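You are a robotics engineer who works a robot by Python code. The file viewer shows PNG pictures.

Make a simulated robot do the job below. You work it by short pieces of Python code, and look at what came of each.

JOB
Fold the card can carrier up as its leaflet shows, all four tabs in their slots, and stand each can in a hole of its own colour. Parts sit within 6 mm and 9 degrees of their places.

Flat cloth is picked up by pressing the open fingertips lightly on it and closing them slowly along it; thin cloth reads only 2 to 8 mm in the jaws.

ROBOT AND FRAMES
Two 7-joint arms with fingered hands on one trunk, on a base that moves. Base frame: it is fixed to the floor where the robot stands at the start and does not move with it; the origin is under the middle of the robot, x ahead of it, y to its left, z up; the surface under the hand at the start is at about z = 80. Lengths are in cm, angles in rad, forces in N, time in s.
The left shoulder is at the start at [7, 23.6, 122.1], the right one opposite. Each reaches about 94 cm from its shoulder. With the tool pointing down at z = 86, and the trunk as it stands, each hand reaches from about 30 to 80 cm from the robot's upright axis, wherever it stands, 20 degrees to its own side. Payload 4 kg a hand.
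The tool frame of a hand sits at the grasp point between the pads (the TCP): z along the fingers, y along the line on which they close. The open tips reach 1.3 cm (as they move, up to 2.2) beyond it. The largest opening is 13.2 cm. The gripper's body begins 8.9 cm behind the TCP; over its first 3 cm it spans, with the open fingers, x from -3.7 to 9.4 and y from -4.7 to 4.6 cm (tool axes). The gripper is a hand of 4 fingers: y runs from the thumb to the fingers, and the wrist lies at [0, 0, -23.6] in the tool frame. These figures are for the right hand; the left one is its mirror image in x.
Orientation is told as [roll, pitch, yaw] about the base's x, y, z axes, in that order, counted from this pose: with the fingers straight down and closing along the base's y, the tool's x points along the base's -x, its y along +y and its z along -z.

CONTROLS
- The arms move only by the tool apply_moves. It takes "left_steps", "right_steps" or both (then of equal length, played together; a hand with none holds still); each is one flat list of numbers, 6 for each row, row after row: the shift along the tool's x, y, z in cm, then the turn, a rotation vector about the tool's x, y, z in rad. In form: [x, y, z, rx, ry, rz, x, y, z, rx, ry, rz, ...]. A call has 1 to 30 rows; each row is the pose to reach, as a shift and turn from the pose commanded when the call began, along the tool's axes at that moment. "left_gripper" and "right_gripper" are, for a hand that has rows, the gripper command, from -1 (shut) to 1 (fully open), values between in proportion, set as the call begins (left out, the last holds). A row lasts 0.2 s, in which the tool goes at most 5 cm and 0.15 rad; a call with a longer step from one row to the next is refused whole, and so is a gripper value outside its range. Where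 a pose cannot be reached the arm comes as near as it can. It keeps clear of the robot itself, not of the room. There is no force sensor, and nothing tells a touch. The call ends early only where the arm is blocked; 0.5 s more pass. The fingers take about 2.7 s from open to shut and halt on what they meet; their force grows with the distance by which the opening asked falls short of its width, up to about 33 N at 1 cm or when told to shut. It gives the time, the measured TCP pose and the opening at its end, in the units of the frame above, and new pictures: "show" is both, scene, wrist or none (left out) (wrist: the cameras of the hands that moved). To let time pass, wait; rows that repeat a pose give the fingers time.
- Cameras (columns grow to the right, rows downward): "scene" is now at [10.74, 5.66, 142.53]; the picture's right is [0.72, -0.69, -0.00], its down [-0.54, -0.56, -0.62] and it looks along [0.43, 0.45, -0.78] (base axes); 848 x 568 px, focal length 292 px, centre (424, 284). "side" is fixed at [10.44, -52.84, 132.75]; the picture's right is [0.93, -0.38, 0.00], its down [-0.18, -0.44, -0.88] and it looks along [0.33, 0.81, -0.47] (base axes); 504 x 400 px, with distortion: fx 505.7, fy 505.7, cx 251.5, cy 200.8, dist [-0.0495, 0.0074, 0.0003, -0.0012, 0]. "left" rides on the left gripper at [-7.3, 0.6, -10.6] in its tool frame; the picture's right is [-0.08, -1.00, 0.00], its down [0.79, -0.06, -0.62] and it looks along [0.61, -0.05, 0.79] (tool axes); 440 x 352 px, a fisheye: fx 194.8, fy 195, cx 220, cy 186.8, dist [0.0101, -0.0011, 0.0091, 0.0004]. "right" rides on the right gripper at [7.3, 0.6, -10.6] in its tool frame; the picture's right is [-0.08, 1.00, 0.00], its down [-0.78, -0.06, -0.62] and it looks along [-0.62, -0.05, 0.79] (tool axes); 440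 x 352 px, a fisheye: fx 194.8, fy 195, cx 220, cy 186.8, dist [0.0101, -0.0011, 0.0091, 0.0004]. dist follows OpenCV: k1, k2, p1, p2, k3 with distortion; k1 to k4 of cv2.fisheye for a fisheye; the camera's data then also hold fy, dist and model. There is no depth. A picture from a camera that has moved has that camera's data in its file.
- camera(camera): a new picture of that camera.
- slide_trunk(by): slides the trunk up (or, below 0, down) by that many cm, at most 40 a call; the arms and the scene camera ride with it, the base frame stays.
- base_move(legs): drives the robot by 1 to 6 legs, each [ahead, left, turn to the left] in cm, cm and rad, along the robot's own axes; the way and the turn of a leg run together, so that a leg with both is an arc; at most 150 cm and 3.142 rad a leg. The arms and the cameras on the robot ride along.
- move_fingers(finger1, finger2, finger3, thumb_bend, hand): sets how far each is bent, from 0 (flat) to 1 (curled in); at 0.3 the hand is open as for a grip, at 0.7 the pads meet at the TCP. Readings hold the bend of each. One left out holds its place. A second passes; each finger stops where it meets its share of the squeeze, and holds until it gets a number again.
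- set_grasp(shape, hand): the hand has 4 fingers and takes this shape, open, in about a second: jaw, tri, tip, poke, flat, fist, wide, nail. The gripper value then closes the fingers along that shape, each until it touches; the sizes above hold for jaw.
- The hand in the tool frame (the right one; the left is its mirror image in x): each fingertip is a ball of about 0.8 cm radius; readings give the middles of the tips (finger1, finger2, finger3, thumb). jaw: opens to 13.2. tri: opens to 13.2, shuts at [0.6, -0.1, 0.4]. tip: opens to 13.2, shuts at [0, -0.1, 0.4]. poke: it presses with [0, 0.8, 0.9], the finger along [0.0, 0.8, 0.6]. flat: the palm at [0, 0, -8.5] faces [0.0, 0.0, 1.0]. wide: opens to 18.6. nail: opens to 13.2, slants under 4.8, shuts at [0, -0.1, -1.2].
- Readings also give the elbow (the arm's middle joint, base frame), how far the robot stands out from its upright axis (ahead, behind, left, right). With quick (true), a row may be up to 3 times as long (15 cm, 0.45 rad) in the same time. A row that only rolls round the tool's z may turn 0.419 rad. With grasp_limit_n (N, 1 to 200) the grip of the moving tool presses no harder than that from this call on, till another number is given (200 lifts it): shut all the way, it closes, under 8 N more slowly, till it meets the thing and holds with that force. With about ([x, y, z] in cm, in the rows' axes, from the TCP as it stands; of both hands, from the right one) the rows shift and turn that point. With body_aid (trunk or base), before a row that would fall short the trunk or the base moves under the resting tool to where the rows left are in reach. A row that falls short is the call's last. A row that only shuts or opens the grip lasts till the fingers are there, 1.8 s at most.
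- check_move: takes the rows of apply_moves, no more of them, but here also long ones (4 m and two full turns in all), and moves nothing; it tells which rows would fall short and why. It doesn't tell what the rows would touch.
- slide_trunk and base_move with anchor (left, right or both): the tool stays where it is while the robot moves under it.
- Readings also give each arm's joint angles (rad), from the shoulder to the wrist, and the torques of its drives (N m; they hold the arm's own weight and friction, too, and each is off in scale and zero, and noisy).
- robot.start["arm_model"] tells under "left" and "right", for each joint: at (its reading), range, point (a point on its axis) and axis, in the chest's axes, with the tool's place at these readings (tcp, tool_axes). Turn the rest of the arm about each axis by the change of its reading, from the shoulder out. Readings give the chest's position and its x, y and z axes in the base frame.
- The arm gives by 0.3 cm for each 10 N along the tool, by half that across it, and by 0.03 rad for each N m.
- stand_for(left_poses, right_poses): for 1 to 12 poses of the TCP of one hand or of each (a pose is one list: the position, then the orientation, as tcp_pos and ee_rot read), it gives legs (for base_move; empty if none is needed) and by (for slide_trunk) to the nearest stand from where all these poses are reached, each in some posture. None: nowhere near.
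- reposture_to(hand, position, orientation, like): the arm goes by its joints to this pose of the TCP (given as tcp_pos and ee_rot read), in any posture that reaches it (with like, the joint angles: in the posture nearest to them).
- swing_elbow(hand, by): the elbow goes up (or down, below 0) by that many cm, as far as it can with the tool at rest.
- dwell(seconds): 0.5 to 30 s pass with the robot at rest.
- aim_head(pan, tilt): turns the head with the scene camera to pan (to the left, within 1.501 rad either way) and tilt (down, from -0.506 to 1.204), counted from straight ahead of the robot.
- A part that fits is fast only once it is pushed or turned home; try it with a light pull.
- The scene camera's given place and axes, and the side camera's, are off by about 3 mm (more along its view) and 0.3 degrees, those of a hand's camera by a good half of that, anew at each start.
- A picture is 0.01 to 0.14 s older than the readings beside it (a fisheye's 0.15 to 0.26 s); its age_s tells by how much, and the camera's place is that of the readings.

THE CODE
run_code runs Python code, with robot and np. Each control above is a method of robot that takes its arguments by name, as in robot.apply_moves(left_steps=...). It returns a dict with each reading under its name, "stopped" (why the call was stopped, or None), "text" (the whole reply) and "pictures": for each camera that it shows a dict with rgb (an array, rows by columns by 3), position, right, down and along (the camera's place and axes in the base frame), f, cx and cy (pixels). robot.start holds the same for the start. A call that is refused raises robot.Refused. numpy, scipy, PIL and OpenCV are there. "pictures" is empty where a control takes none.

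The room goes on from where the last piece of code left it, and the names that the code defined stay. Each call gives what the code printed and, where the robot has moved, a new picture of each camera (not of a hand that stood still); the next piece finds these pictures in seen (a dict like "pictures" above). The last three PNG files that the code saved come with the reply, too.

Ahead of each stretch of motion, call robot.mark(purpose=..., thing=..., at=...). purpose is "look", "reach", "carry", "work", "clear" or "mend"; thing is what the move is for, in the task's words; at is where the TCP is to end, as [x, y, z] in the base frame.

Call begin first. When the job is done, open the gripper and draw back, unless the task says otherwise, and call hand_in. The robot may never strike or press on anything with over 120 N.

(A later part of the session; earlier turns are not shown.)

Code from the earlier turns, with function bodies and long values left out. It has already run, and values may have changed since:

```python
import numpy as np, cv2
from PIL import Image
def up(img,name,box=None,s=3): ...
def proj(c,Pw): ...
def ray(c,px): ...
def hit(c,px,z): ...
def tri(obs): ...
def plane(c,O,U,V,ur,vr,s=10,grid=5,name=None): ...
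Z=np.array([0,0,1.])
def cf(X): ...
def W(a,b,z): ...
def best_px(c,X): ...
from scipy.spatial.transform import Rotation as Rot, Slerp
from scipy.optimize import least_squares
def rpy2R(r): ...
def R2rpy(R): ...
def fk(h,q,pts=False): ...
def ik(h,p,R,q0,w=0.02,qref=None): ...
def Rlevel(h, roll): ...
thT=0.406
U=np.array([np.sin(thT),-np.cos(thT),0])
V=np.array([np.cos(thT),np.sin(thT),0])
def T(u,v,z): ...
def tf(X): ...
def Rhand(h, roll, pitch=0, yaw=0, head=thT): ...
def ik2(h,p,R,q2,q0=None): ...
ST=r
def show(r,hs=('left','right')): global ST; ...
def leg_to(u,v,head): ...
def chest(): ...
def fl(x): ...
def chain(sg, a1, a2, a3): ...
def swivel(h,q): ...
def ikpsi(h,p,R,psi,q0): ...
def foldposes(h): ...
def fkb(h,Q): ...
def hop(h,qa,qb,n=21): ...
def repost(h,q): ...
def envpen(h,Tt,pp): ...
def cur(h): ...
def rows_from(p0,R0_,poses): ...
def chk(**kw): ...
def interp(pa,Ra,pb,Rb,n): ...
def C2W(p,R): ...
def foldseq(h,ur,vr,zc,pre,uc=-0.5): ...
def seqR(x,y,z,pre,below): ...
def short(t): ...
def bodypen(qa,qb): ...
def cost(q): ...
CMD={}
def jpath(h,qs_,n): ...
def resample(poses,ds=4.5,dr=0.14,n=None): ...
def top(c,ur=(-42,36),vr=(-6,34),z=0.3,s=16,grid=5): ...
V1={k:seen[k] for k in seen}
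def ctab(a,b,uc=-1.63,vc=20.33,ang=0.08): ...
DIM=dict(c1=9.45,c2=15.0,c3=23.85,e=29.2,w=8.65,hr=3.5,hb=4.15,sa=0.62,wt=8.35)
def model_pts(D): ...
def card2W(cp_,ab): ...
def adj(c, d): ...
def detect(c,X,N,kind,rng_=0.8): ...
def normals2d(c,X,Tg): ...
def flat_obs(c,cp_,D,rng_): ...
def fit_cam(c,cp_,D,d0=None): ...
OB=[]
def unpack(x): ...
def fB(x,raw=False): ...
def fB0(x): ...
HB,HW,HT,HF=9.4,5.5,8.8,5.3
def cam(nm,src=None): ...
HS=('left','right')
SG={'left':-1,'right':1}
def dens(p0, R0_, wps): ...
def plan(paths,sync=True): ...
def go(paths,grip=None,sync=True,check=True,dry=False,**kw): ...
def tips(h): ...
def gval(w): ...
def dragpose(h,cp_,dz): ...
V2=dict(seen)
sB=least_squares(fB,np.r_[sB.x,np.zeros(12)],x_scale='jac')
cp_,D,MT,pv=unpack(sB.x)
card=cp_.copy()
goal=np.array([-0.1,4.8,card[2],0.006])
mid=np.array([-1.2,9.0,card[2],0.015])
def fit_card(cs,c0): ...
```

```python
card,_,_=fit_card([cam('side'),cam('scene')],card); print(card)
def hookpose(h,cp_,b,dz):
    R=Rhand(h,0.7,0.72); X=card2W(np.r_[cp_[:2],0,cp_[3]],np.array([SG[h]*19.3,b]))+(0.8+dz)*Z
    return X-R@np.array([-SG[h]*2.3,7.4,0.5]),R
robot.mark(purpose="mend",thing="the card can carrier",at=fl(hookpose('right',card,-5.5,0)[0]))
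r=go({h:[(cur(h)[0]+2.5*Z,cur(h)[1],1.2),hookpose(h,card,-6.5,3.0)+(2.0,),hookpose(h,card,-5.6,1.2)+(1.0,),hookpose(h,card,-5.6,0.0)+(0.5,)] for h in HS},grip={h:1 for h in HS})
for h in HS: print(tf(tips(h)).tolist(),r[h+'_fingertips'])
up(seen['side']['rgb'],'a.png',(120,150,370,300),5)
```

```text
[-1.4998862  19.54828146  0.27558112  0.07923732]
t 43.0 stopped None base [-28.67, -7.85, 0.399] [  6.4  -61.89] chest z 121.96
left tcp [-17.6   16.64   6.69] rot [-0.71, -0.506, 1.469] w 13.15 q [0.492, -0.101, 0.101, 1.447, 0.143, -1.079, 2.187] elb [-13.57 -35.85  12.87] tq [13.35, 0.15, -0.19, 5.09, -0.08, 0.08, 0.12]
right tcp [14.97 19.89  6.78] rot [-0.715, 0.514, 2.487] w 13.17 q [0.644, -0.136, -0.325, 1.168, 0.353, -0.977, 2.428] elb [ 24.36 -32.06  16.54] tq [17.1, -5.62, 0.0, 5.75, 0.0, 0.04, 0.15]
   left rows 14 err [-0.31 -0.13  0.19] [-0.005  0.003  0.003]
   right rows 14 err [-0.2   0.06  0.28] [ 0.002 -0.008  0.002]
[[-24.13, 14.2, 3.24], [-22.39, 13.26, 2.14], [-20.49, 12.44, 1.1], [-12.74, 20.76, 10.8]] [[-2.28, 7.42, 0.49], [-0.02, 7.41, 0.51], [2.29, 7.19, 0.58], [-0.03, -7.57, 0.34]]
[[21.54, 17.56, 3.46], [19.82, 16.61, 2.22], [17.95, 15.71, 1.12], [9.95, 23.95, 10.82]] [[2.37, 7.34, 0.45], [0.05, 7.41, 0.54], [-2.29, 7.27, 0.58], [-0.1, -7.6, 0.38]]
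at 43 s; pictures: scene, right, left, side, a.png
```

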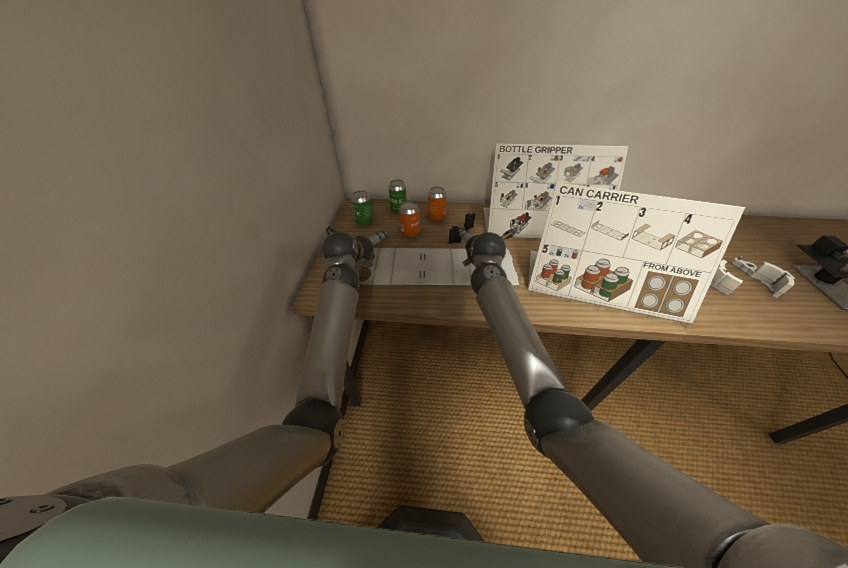

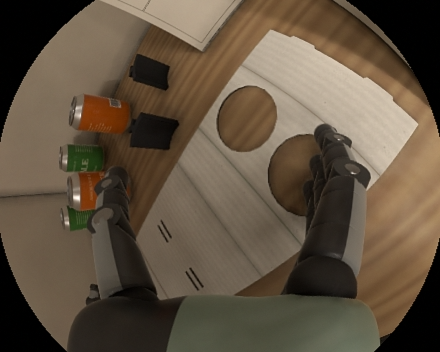

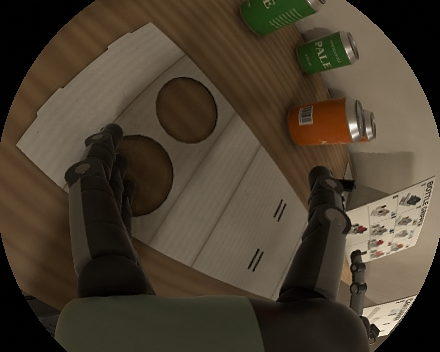

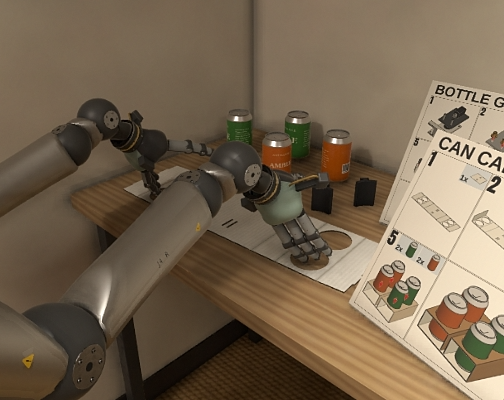

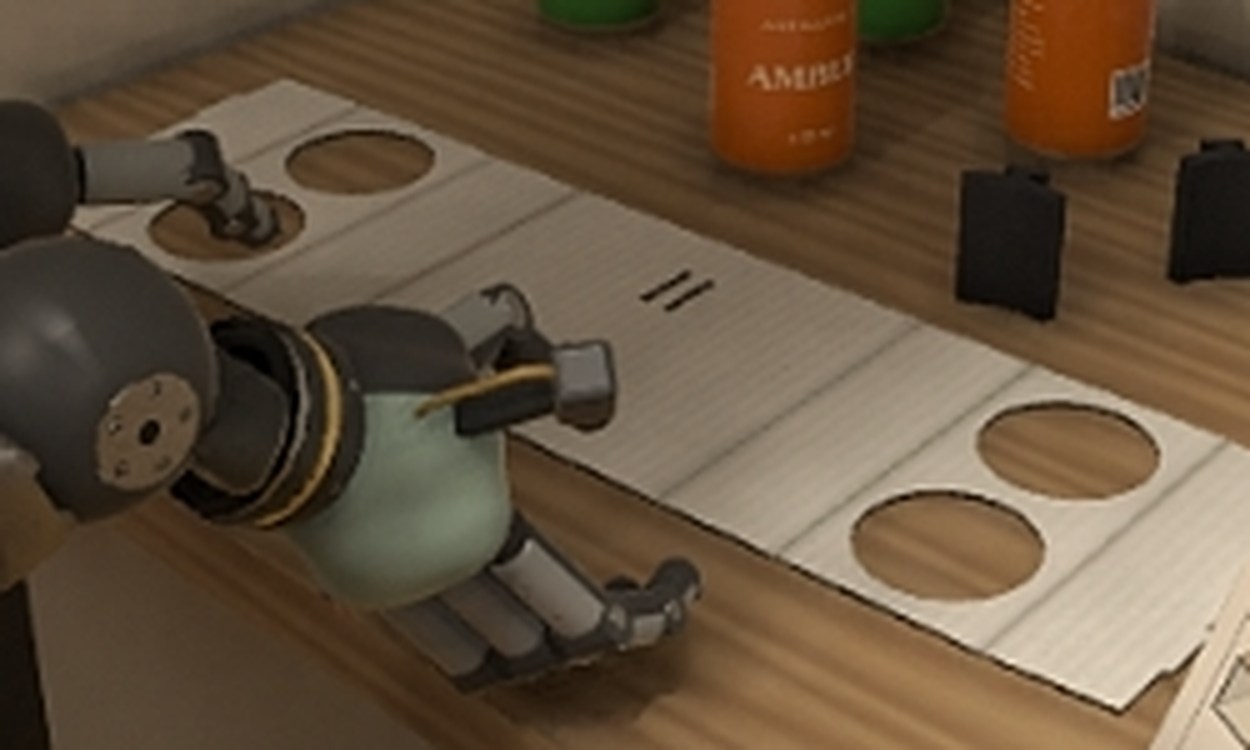

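```python
V3=dict(seen)
def lerp(a,b,t): return a*(1-t)+b*t
c1_=lerp(card,mid,0.4)
robot.mark(purpose="carry",thing="the card can carrier",at=fl(hookpose('right',goal,-6.9,0.1)[0]))
r=go({h:[hookpose(h,card,-6.9,0.1)+(0.7,),hookpose(h,c1_,-6.9,0.1)+(1.0,)] for h in HS},sync=False)
for h in HS: print(tf(tips(h)).tolist())
def pics(*names): 
    o={}
    for n in names:
        x=robot.camera(camera=n); o[n]=x['pictures'][n]
    return o
N=pics('side','scene')
print(c1_,fit_card([cam('side',N),cam('scene',N)],c1_))
up(N['side']['rgb'],'a.png',(120,150,370,300),5)
```

```text
t 44.8 stopped None base [-28.67, -7.85, 0.399] [  6.4  -61.89] chest z 122.01
left tcp [-17.57  11.85   6.67] rot [-0.715, -0.51, 1.468] w 13.14 q [0.353, -0.119, 0.087, 1.653, 0.162, -1.134, 2.159] elb [-13.34 -40.16  10.71] tq [10.34, -0.88, 0.24, 5.14, 0.14, -0.53, 0.13]
right tcp [15.   13.77  6.65] rot [-0.72, 0.516, 2.485] w 13.18 q [0.485, -0.058, -0.436, 1.452, 0.452, -1.087, 2.416] elb [ 26.63 -36.47  13.01] tq [13.27, -4.07, 1.44, 4.77, 0.27, -0.52, 0.05]
   left rows 7 err [-0.3   0.11  0.07] [ 0.     0.005 -0.001]
   right rows 7 err [-0.25 -0.03  0.05] [ 0.007 -0.008  0.003]
[[-24.11, 9.45, 3.21], [-22.38, 8.51, 2.1], [-20.56, 7.52, 1.02], [-12.69, 15.93, 10.79]]
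[[21.57, 11.46, 3.32], [19.86, 10.51, 2.07], [17.99, 9.62, 0.97], [9.99, 17.81, 10.71]]
[-1.37993172 15.32896888  0.27558112  0.05354239] (array([-1.57535323, 15.7368937 ,  0.27558112,  0.05591272]), np.float64(0.12620181828577715), 207)
at 45 s; pictures: scene, right, left, side, a.png
```

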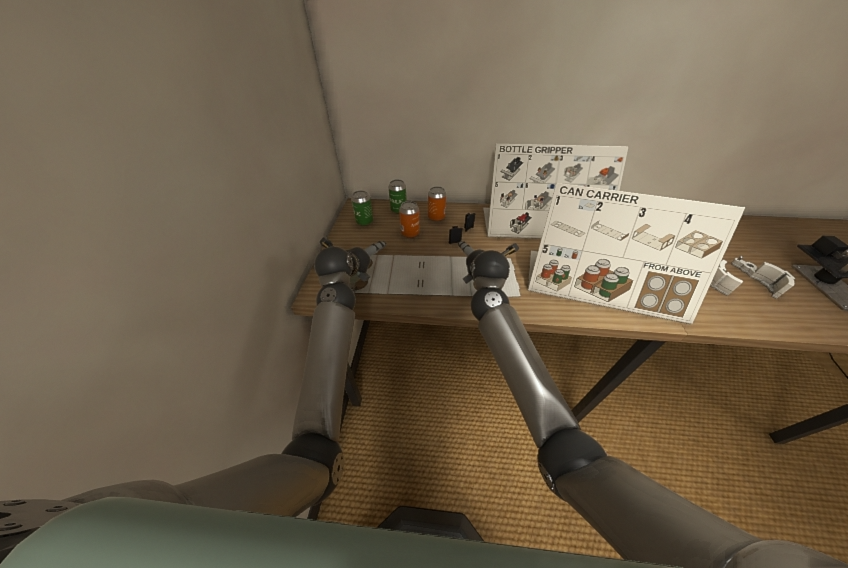

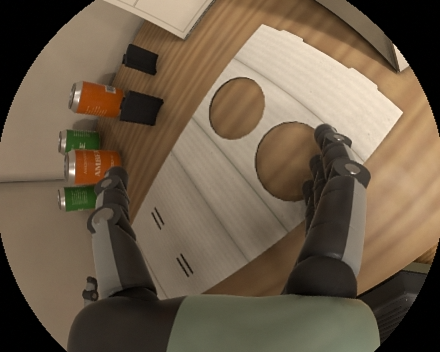

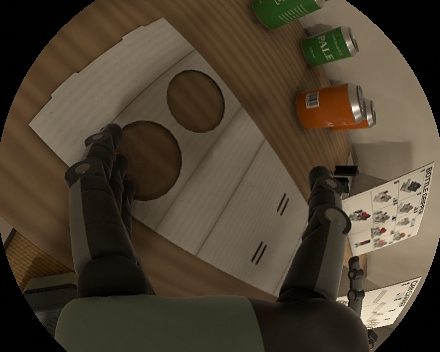

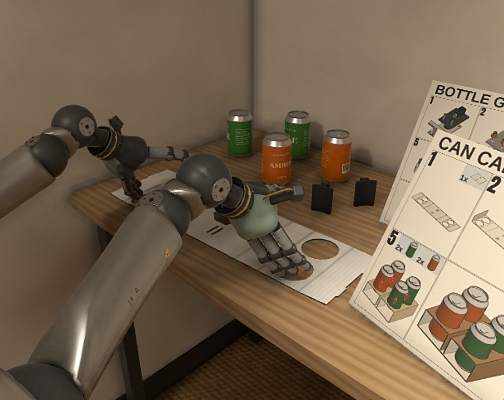

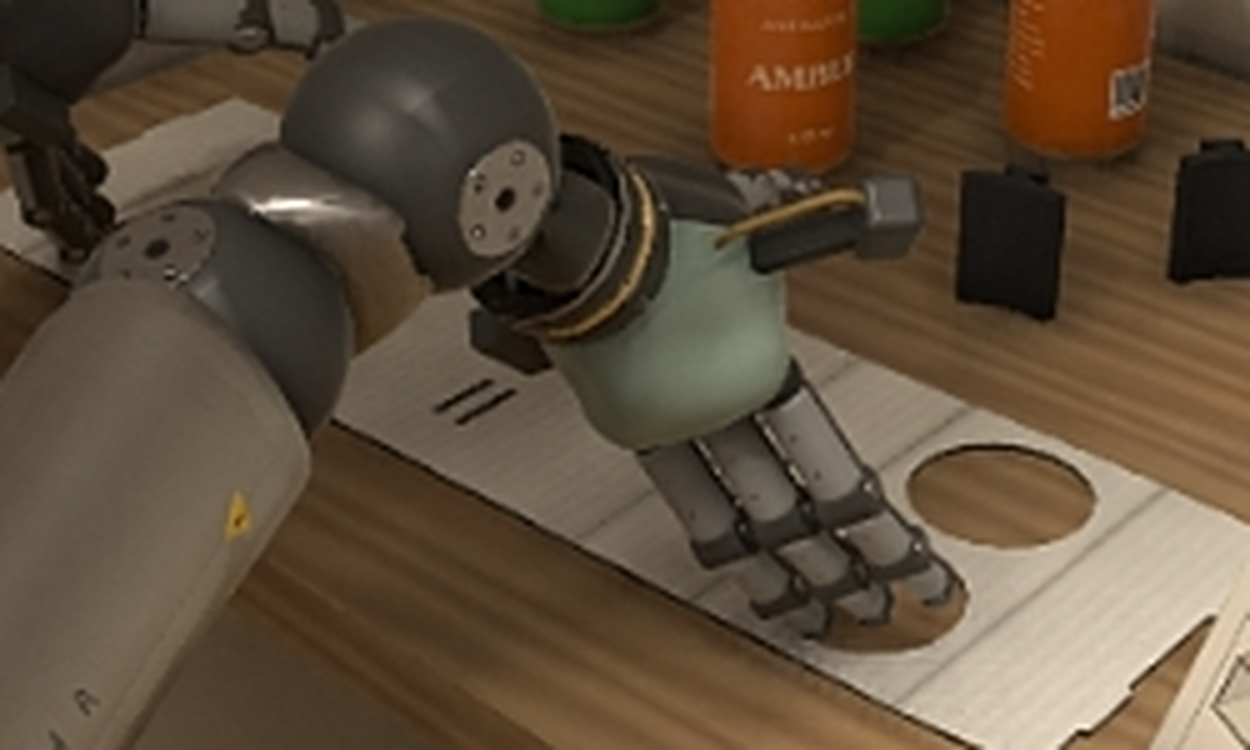

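```python
g2=goal+np.array([0.3,-0.4,0,-0.002]); m2=np.array([0.0,8.0,goal[2],0.008])
r=go({h:[hookpose(h,m2,-6.9,0.1)+(1.6,),hookpose(h,g2,-6.9,0.1)+(1.0,)] for h in HS},sync=False)
for h in HS: print(tf(tips(h)).tolist())
N=pics('side','scene','left','right')
for nm in N: print(nm,fit_card([cam(nm,N)],goal))
Image.fromarray(np.vstack([top(cam(n,N),(-40,36),(-8,18),0.3,18,2) for n in ('scene','left','right')])).save('a.png')
```

```text
t 47.2 stopped None base [-28.67, -7.85, 0.399] [  6.4  -61.89] chest z 122.08
left tcp [-16.15   1.86   6.44] rot [-0.714, -0.503, 1.467] w 13.16 q [0.08, -0.089, -0.012, 1.997, 0.222, -1.216, 2.187] elb [-13.89 -48.85   8.08] tq [9.84, -0.96, 0.29, 7.85, -0.42, 0.69, -0.08]
right tcp [16.24  2.13  6.39] rot [-0.718, 0.51, 2.485] w 13.17 q [0.298, 0.173, -0.696, 1.874, 0.777, -1.241, 2.367] elb [ 34.29 -42.28  10.01] tq [11.87, -3.34, 3.72, 6.67, -0.1, 0.73, 0.01]
   left rows 9 err [-0.09  0.1  -0.16] [-0.004 -0.001 -0.001]
   right rows 9 err [-0.28  0.22 -0.21] [ 0.003 -0.003  0.002]
[[-22.67, -0.55, 2.96], [-20.94, -1.5, 1.86], [-19.11, -2.5, 0.79], [-11.29, 5.95, 10.57]]
[[22.8, -0.21, 3.04], [21.07, -1.16, 1.8], [19.3, -2.19, 0.69], [11.25, 6.18, 10.46]]
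side (array([-0.22344175,  4.13934298,  0.27558112,  0.00534775]), np.float64(0.10415793097821198), 102)
scene (array([-0.19485239,  4.1299732 ,  0.27558112,  0.00584513]), np.float64(0.12608936368199575), 98)
left (array([-0.19212803,  4.30969999,  0.27558112,  0.0097649 ]), np.float64(0.1412054254287319), 103)
right (array([-0.07681253,  4.02889008,  0.27558112,  0.00712371]), np.float64(0.3992054473274971), 103)
at 47 s; pictures: scene, right, left, side, a.png
```

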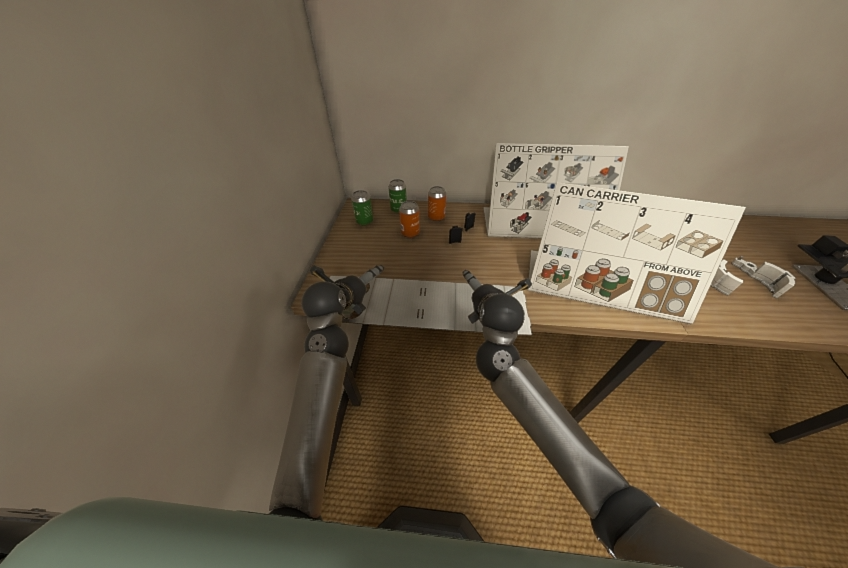

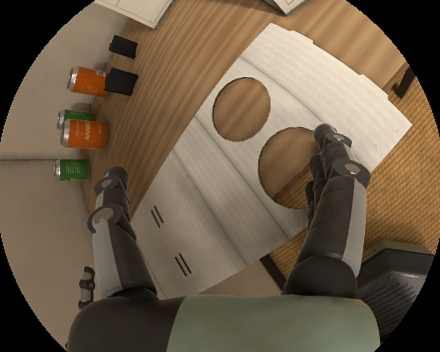

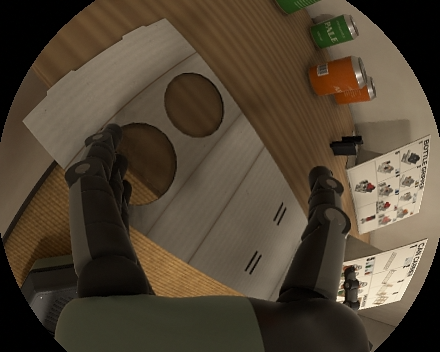

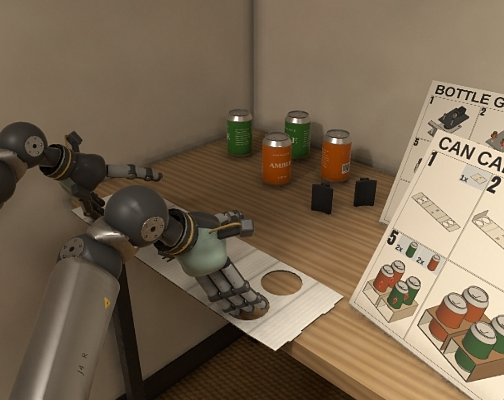

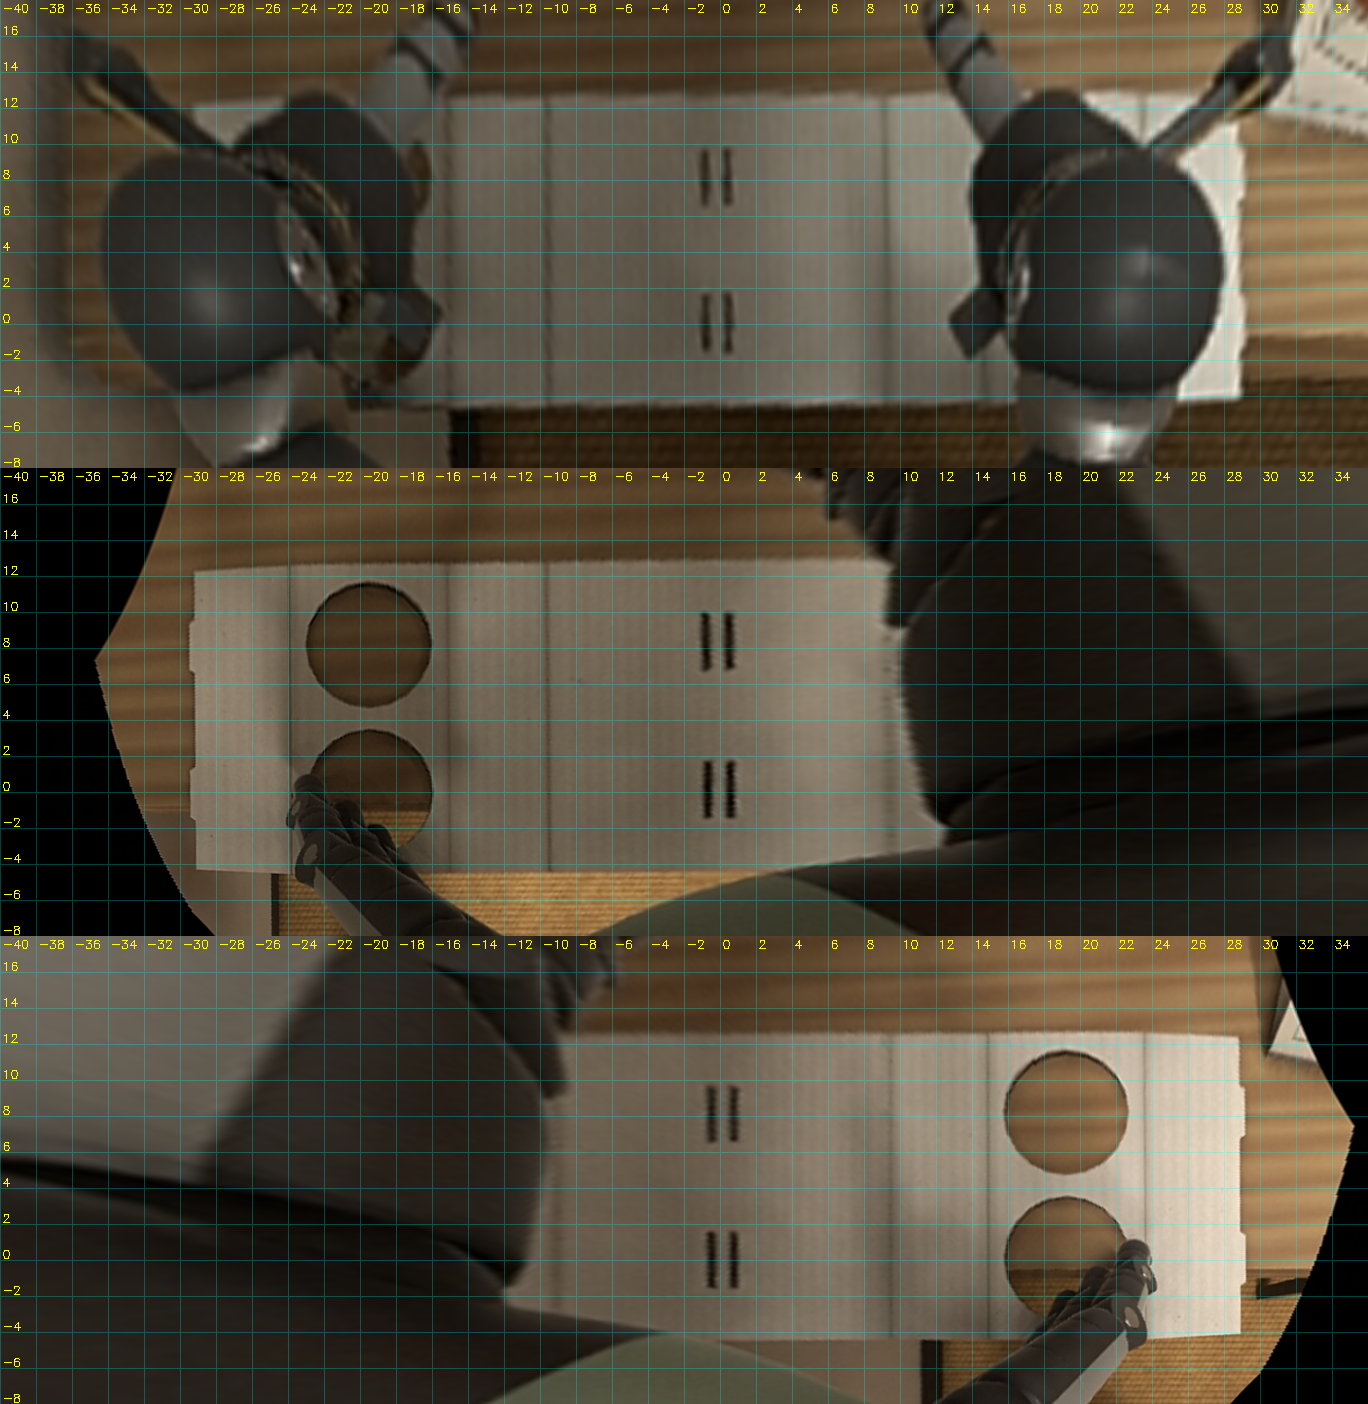

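```python
card=np.array([-0.2,4.14,0.28,0.0062]); ZM=0.15
def CW(a,b,z): return card2W(np.r_[card[:2],0,card[3]],np.array([a,b],float))+z*Z
S0=2.8
def gp(h,a2,a3,dep=0.9,a1=0,s0=None,rel=0):
    p1,p2,p3,d=chain(SG[h],a1,a2,a3); g=p3+(s0 or S0)*d
    R=Rhand(h,a1+a2+a3+rel,0,0,thT+card[3])
    return CW(g[0],-8.47+dep,ZM+g[1])+0.1*R[:,1],R
def pre_path(h,pre):
    p,R=cur(h); pg,Rg=gp(h,0,pre,-2.9)
    return [(p+2.2*Z,R,1.1),(CW(SG[h]*21,-10.0,7.5),Rhand(h,0.55,0.5),2.5),(CW(SG[h]*25.0,-12.3,3.0),Rhand(h,pre+0.1,0.15),2.0),(pg,Rg,1.2)]
for pre in (0.1,0.2,0.3):
    print(pre)
    go({h:pre_path(h,pre)+[gp(h,0,pre)]+[gp(h,0,a) for a in (0.7,1.2,1.7,2.0,1.57)]+[gp(h,a,1.57) for a in (0.5,1.0,1.57)] for h in HS},dry=True)
# fingertip outlines against the corrected hand cameras
def tipview(h,src,name=None,s=5,box=(140,100,360,240)):
    c=cam(h,src); im=np.clip(np.asarray(c['rgb']).astype(float)*1.6,0,255).astype(np.uint8)[box[1]:box[3],box[0]:box[2]]
    im=cv2.resize(im,None,fx=s,fy=s,interpolation=cv2.INTER_CUBIC)
    for X in tips(h):
        d=X-c['position']; d/=np.linalg.norm(d); e1=np.cross(d,Z+0.01); e1/=np.linalg.norm(e1); e2=np.cross(d,e1)
        for t in np.arange(0,6.28,0.3):
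            q=(proj(c,X+0.8*(np.cos(t)*e1+np.sin(t)*e2))-box[:2]+0.5)*s-0.5; cv2.circle(im,tuple(int(round(v)) for v in q),1,(0,255,0),-1)
    return im
Image.fromarray(np.vstack([tipview('right',N,box=(80,110,360,220)),tipview('left',N,box=(80,110,360,220))])).save('a.png')
```

```text
0.1
rows 42 every row is in reach
0.2
rows 41 every row is in reach
0.3
rows 40 every row is in reach
at 47 s; pictures: scene, side, a.png
```

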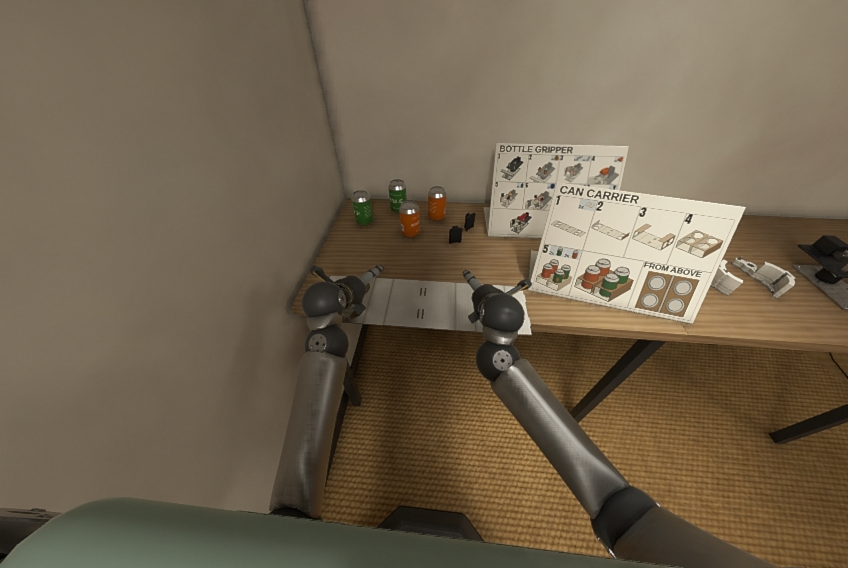

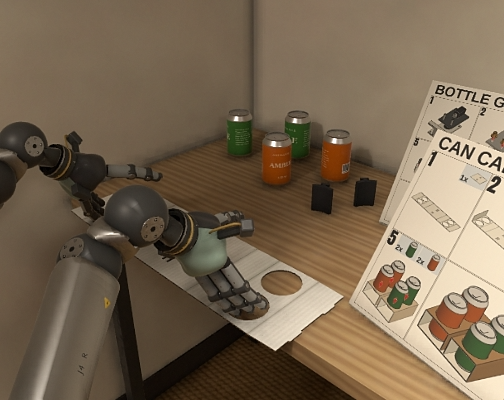

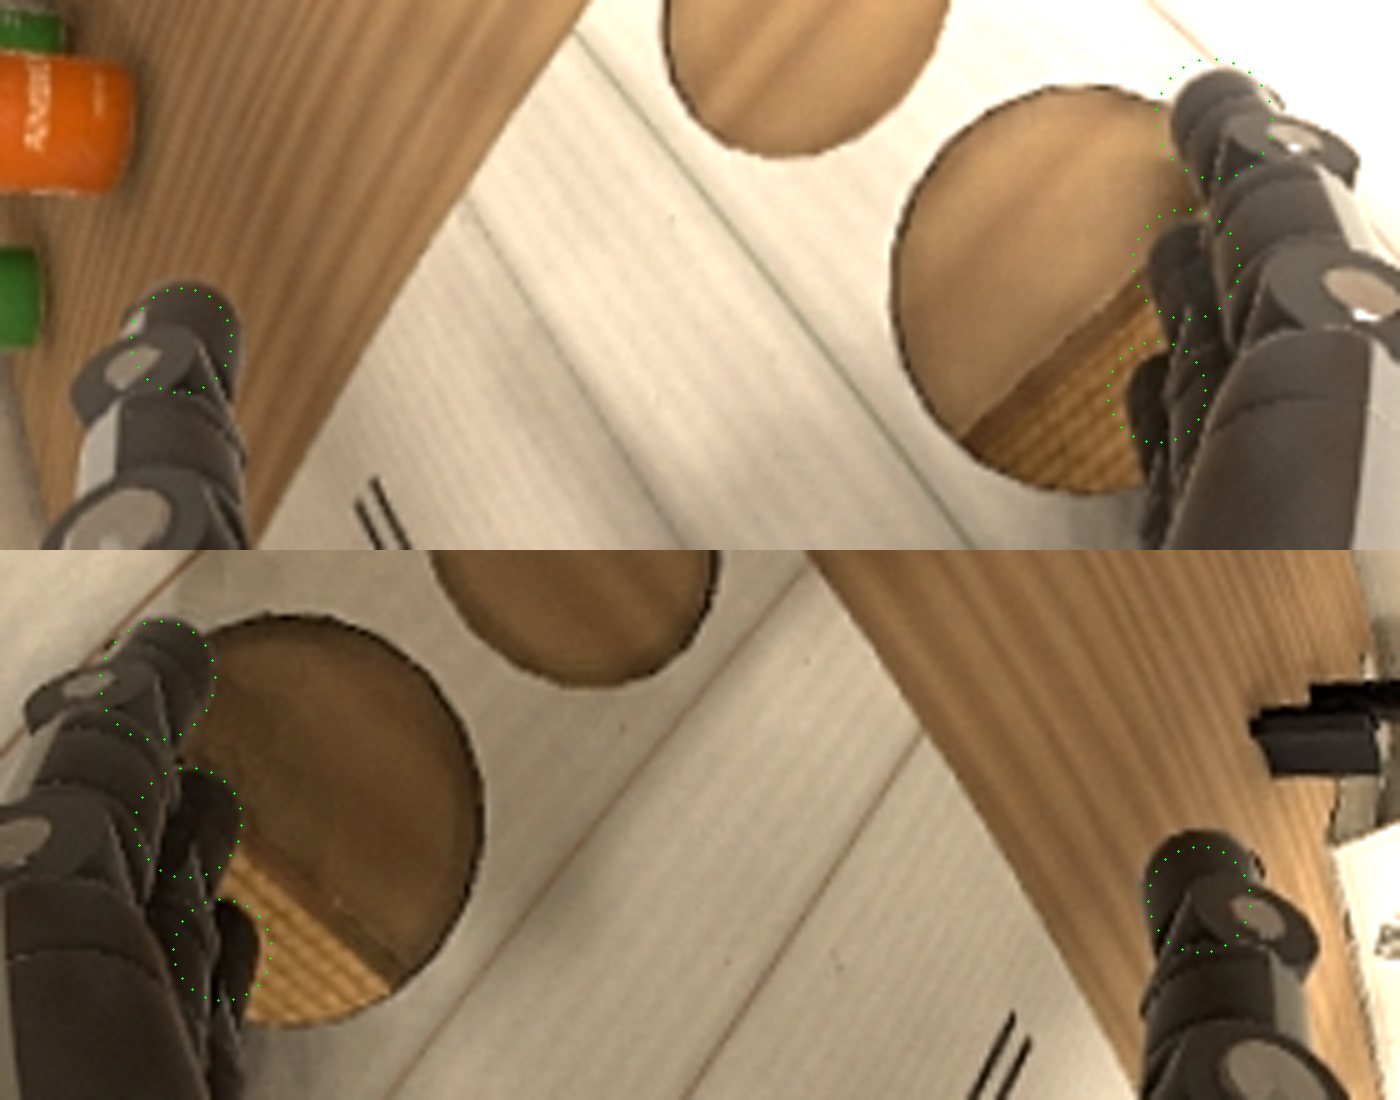

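```python
PRE=0.18
robot.mark(purpose="reach",thing="the end flaps of the card can carrier",at=fl(gp('right',0,PRE,-2.9)[0]))
r=go({h:pre_path(h,PRE) for h in HS},grip={h:gval(4.4) for h in HS})
for h in HS: print(tf(tips(h)).tolist())
N=pics('side','scene','left','right')
for nm in ('side','scene'): print(nm,fit_card([cam(nm,N)],card))
def segs(angL=(0,0,0),angR=(0,0,0),off=0.0):
    # outline of the card as 3D polylines (mid-plane + off toward the inner face)
    out=[]; w=DIM['w']
    def P3(p,b): return CW(p[0],b,ZM+p[1])
    for sg,an in ((-1,angL),(1,angR)):
        p1,p2,p3,d=chain(sg,*an); p0=np.zeros(2)
        def nrm(a,b): e=(b-a)/np.linalg.norm(b-a); return np.array([-e[1],e[0]])*sg*off
        p4=p3+HF*d
        for a,b,wa,wb in ((p0,p1,w,w),(p1,p2,w,w),(p2,p3,w,w),(p3,p4,w,8.35)):
            n=nrm(a,b); out.append(np.array([P3(a+n,-wa),P3(b+n,-wb),P3(b+n,wb),P3(a+n,wa)]))
        n=nrm(p2,p3); e=(p3-p2)/HT
        for sb in (-1,1):
            out.append(np.array([P3((p2+p3)/2+n+3.5*np.cos(t)*e,sb*4.1+3.5*np.sin(t)) for t in np.linspace(0,2*np.pi,25)]))
            n4=nrm(p3,p4); out.append(np.array([P3(p4+n4,sb*4.1-1.4),P3(p4+n4+.3*d,sb*4.1-1.4),P3(p4+n4+.3*d,sb*4.1+1.4),P3(p4+n4,sb*4.1+1.4)]))
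            out.append(np.array([P3(np.array([sg*.62,.15]),sb*4.1-1.55),P3(np.array([sg*.62,.15]),sb*4.1+1.55)]))
    return out
def over(c,sg_,box=None,s=3,gain=1.4,step=0.4):
    img=np.clip(np.asarray(c['rgb']).astype(float)*gain,0,255).astype(np.uint8); box=box or (0,0,img.shape[1],img.shape[0])
    im=cv2.resize(img[box[1]:box[3],box[0]:box[2]],None,fx=s,fy=s,interpolation=cv2.INTER_CUBIC)
    for L in sg_:
        for a,b in zip(L[:-1],L[1:]):
            for t in np.linspace(0,1,max(2,int(np.linalg.norm(b-a)/step)+1)):
                X=a+(b-a)*t
                if (X-c['position'])@c['along']<0.5: continue
                q=(proj(c,X)-box[:2]+0.5)*s-0.5; cv2.circle(im,tuple(int(round(v)) for v in q),1,(0,255,0),-1)
    return im
Image.fromarray(np.hstack([over(cam(h,N),segs(off=.15),(130,20,330,310),3.5) for h in HS])).save('a.png')
```

```text
t 51.3 stopped None base [-28.67, -7.85, 0.399] [  6.4  -61.89] chest z 122.18
left tcp [-26.5   -7.43   0.32] rot [-1.568, -0.182, 1.992] w 4.41 q [-0.321, -0.157, 0.473, 1.785, -0.48, 0.129, 2.906] elb [-13.11 -63.34   8.72] tq [1.83, 1.33, 0.72, 8.54, -0.17, 1.09, -0.04]
right tcp [26.69 -7.12  0.55] rot [-1.568, 0.18, 1.984] w 4.35 q [-0.386, 0.103, -0.209, 1.824, 0.22, 0.138, 3.009] elb [ 32.7  -65.2    8.71] tq [3.12, -1.09, 0.51, 8.07, 0.11, 0.82, 0.02]
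   left rows 12 err [ 0.1  -0.04 -0.23] [-0.003  0.002  0.01 ]
   right rows 12 err [ 0.35 -0.05  0.  ] [-0.003 -0.     0.001]
[[-29.31, -7.0, -2.22], [-27.07, -6.96, -2.73], [-24.7, -6.97, -2.99], [-25.97, -6.96, 3.47]]
[[29.43, -6.61, -1.92], [27.23, -6.7, -2.44], [24.88, -6.65, -2.89], [26.14, -6.79, 3.77]]
side (array([-0.21928173,  4.1292232 ,  0.28      ,  0.00566469]), np.float64(0.08320461583138634), 214)
scene (array([-0.20655149,  4.13107077,  0.28      ,  0.00537264]), np.float64(0.12556789575925945), 218)
at 51 s; pictures: scene, right, left, side, a.png
```

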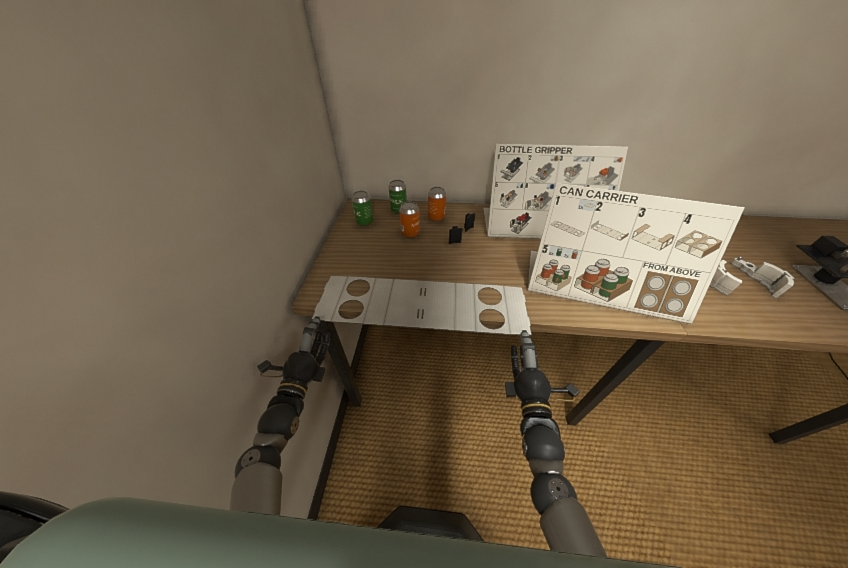

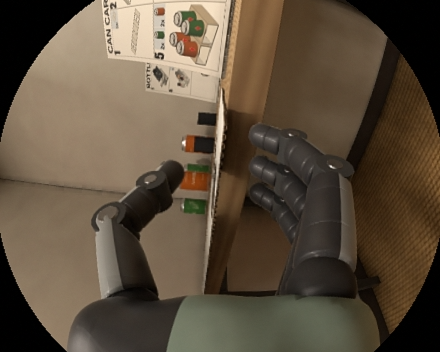

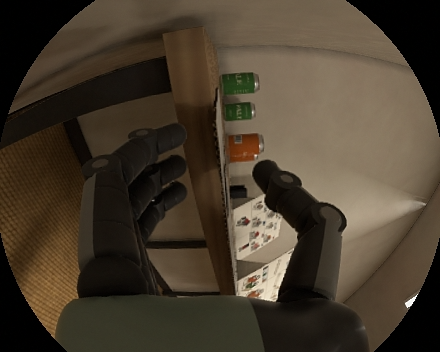

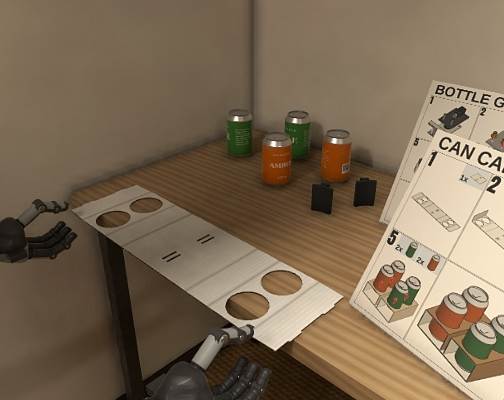

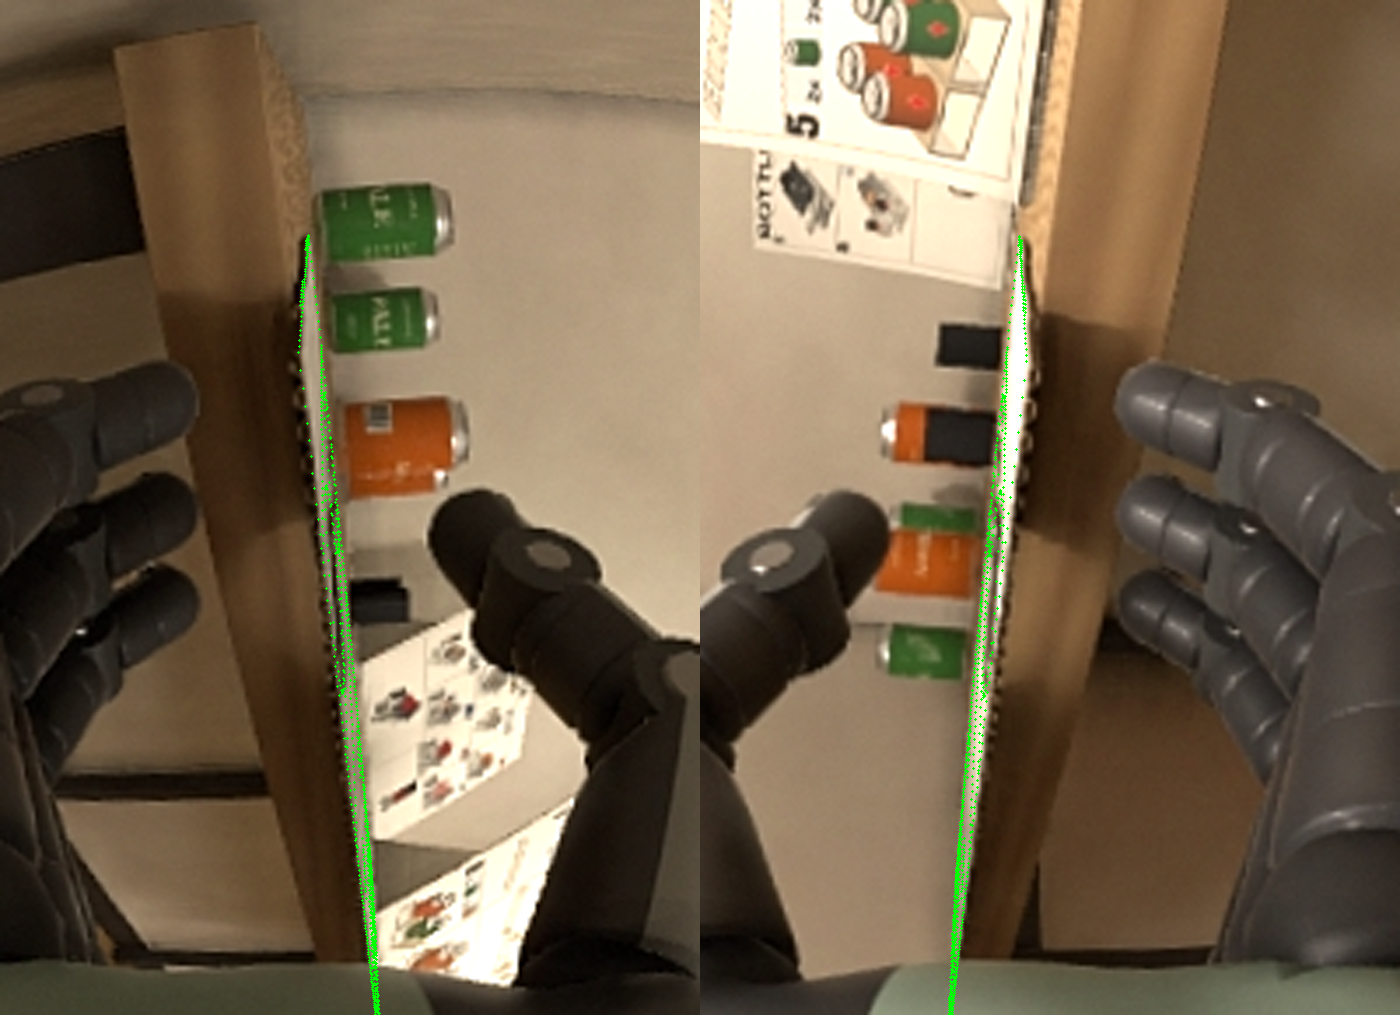

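```python
PRE=0.21; card=np.array([-0.21,4.13,0.28,0.0056])
robot.mark(purpose="reach",thing="the end flaps of the card can carrier",at=fl(gp('right',0,PRE)[0]))
r=go({h:[gp(h,0,PRE)+(1.0,)] for h in HS})
def hold(hs,n=1,**kw):
    r=robot.apply_moves(**{h+'_steps':[0.0]*6*n for h in hs},**kw); show(r,hs); return r
e=max(np.linalg.norm(cur(h)[0]-CMD[h][0]) for h in HS)
if e<0.5:
    r=hold(HS,1,left_gripper=-1,right_gripper=-1,grasp_limit_n=22)
for h in HS: print(tf(tips(h)).tolist(),r[h+'_fingertips'])
N=pics('side','scene','left','right')
Image.fromarray(np.hstack([over(cam(h,N),segs((0,0,PRE),(0,0,PRE)),(130,20,330,310),3.5,step=0.8) for h in HS])).save('a.png')
Image.fromarray(over(cam('side',N),segs((0,0,PRE),(0,0,PRE),.15),(40,160,370,380),4,1.2,0.8)).save('b.png')
```

```text
t 53.1 stopped None base [-28.67, -7.85, 0.399] [  6.4  -61.89] chest z 122.18
left tcp [-26.72  -3.56   0.52] rot [-1.576, -0.204, 1.983] w 4.41 q [-0.225, -0.12, 0.456, 1.71, -0.463, 0.105, 2.88] elb [-14.08 -59.69   7.79] tq [4.17, 2.42, 0.68, 8.36, -0.3, 1.2, -0.05]
right tcp [25.98 -3.17  0.78] rot [-1.569, 0.208, 1.984] w 4.35 q [-0.293, 0.002, -0.124, 1.752, 0.11, 0.113, 2.913] elb [ 29.86 -61.88   7.72] tq [4.73, -1.08, -0.42, 8.09, 0.01, 0.86, -0.06]
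   left rows 4 err [-0.09  0.03 -0.12] [ 0.005 -0.006 -0.   ]
   right rows 4 err [-0.31  0.12  0.14] [-0.002  0.002  0.001]
t 55.2 stopped None base [-28.67, -7.85, 0.399] [  6.4  -61.89] chest z 122.18
left tcp [-26.72  -3.55   0.53] rot [-1.572, -0.203, 1.983] w 0.13 q [-0.225, -0.12, 0.456, 1.71, -0.463, 0.105, 2.88] elb [-14.08 -59.69   7.79] tq [4.25, 2.08, 0.71, 8.37, -0.03, 1.14, -0.04]
right tcp [25.96 -3.17  0.78] rot [-1.569, 0.206, 1.984] w 0.13 q [-0.293, 0.002, -0.124, 1.752, 0.11, 0.113, 2.913] elb [ 29.86 -61.88   7.72] tq [4.3, -1.92, -0.16, 8.78, 0.09, 0.87, 0.05]
[[-29.16, -3.05, 0.13], [-26.89, -3.11, -0.13], [-24.64, -3.11, -0.4], [-26.48, -3.23, 1.6]] [[-2.3, 0.88, 0.51], [-0.03, 0.68, 0.44], [2.23, 0.49, 0.42], [0.02, -1.1, 0.32]]
[[28.37, -2.58, 0.63], [26.08, -2.71, 0.16], [23.76, -2.74, -0.1], [25.73, -2.87, 1.85]] [[2.33, 0.64, 0.58], [0.0, 0.63, 0.46], [-2.33, 0.41, 0.45], [0.0, -1.09, 0.3]]
at 55 s; pictures: scene, right, left, side, a.png, b.png
```

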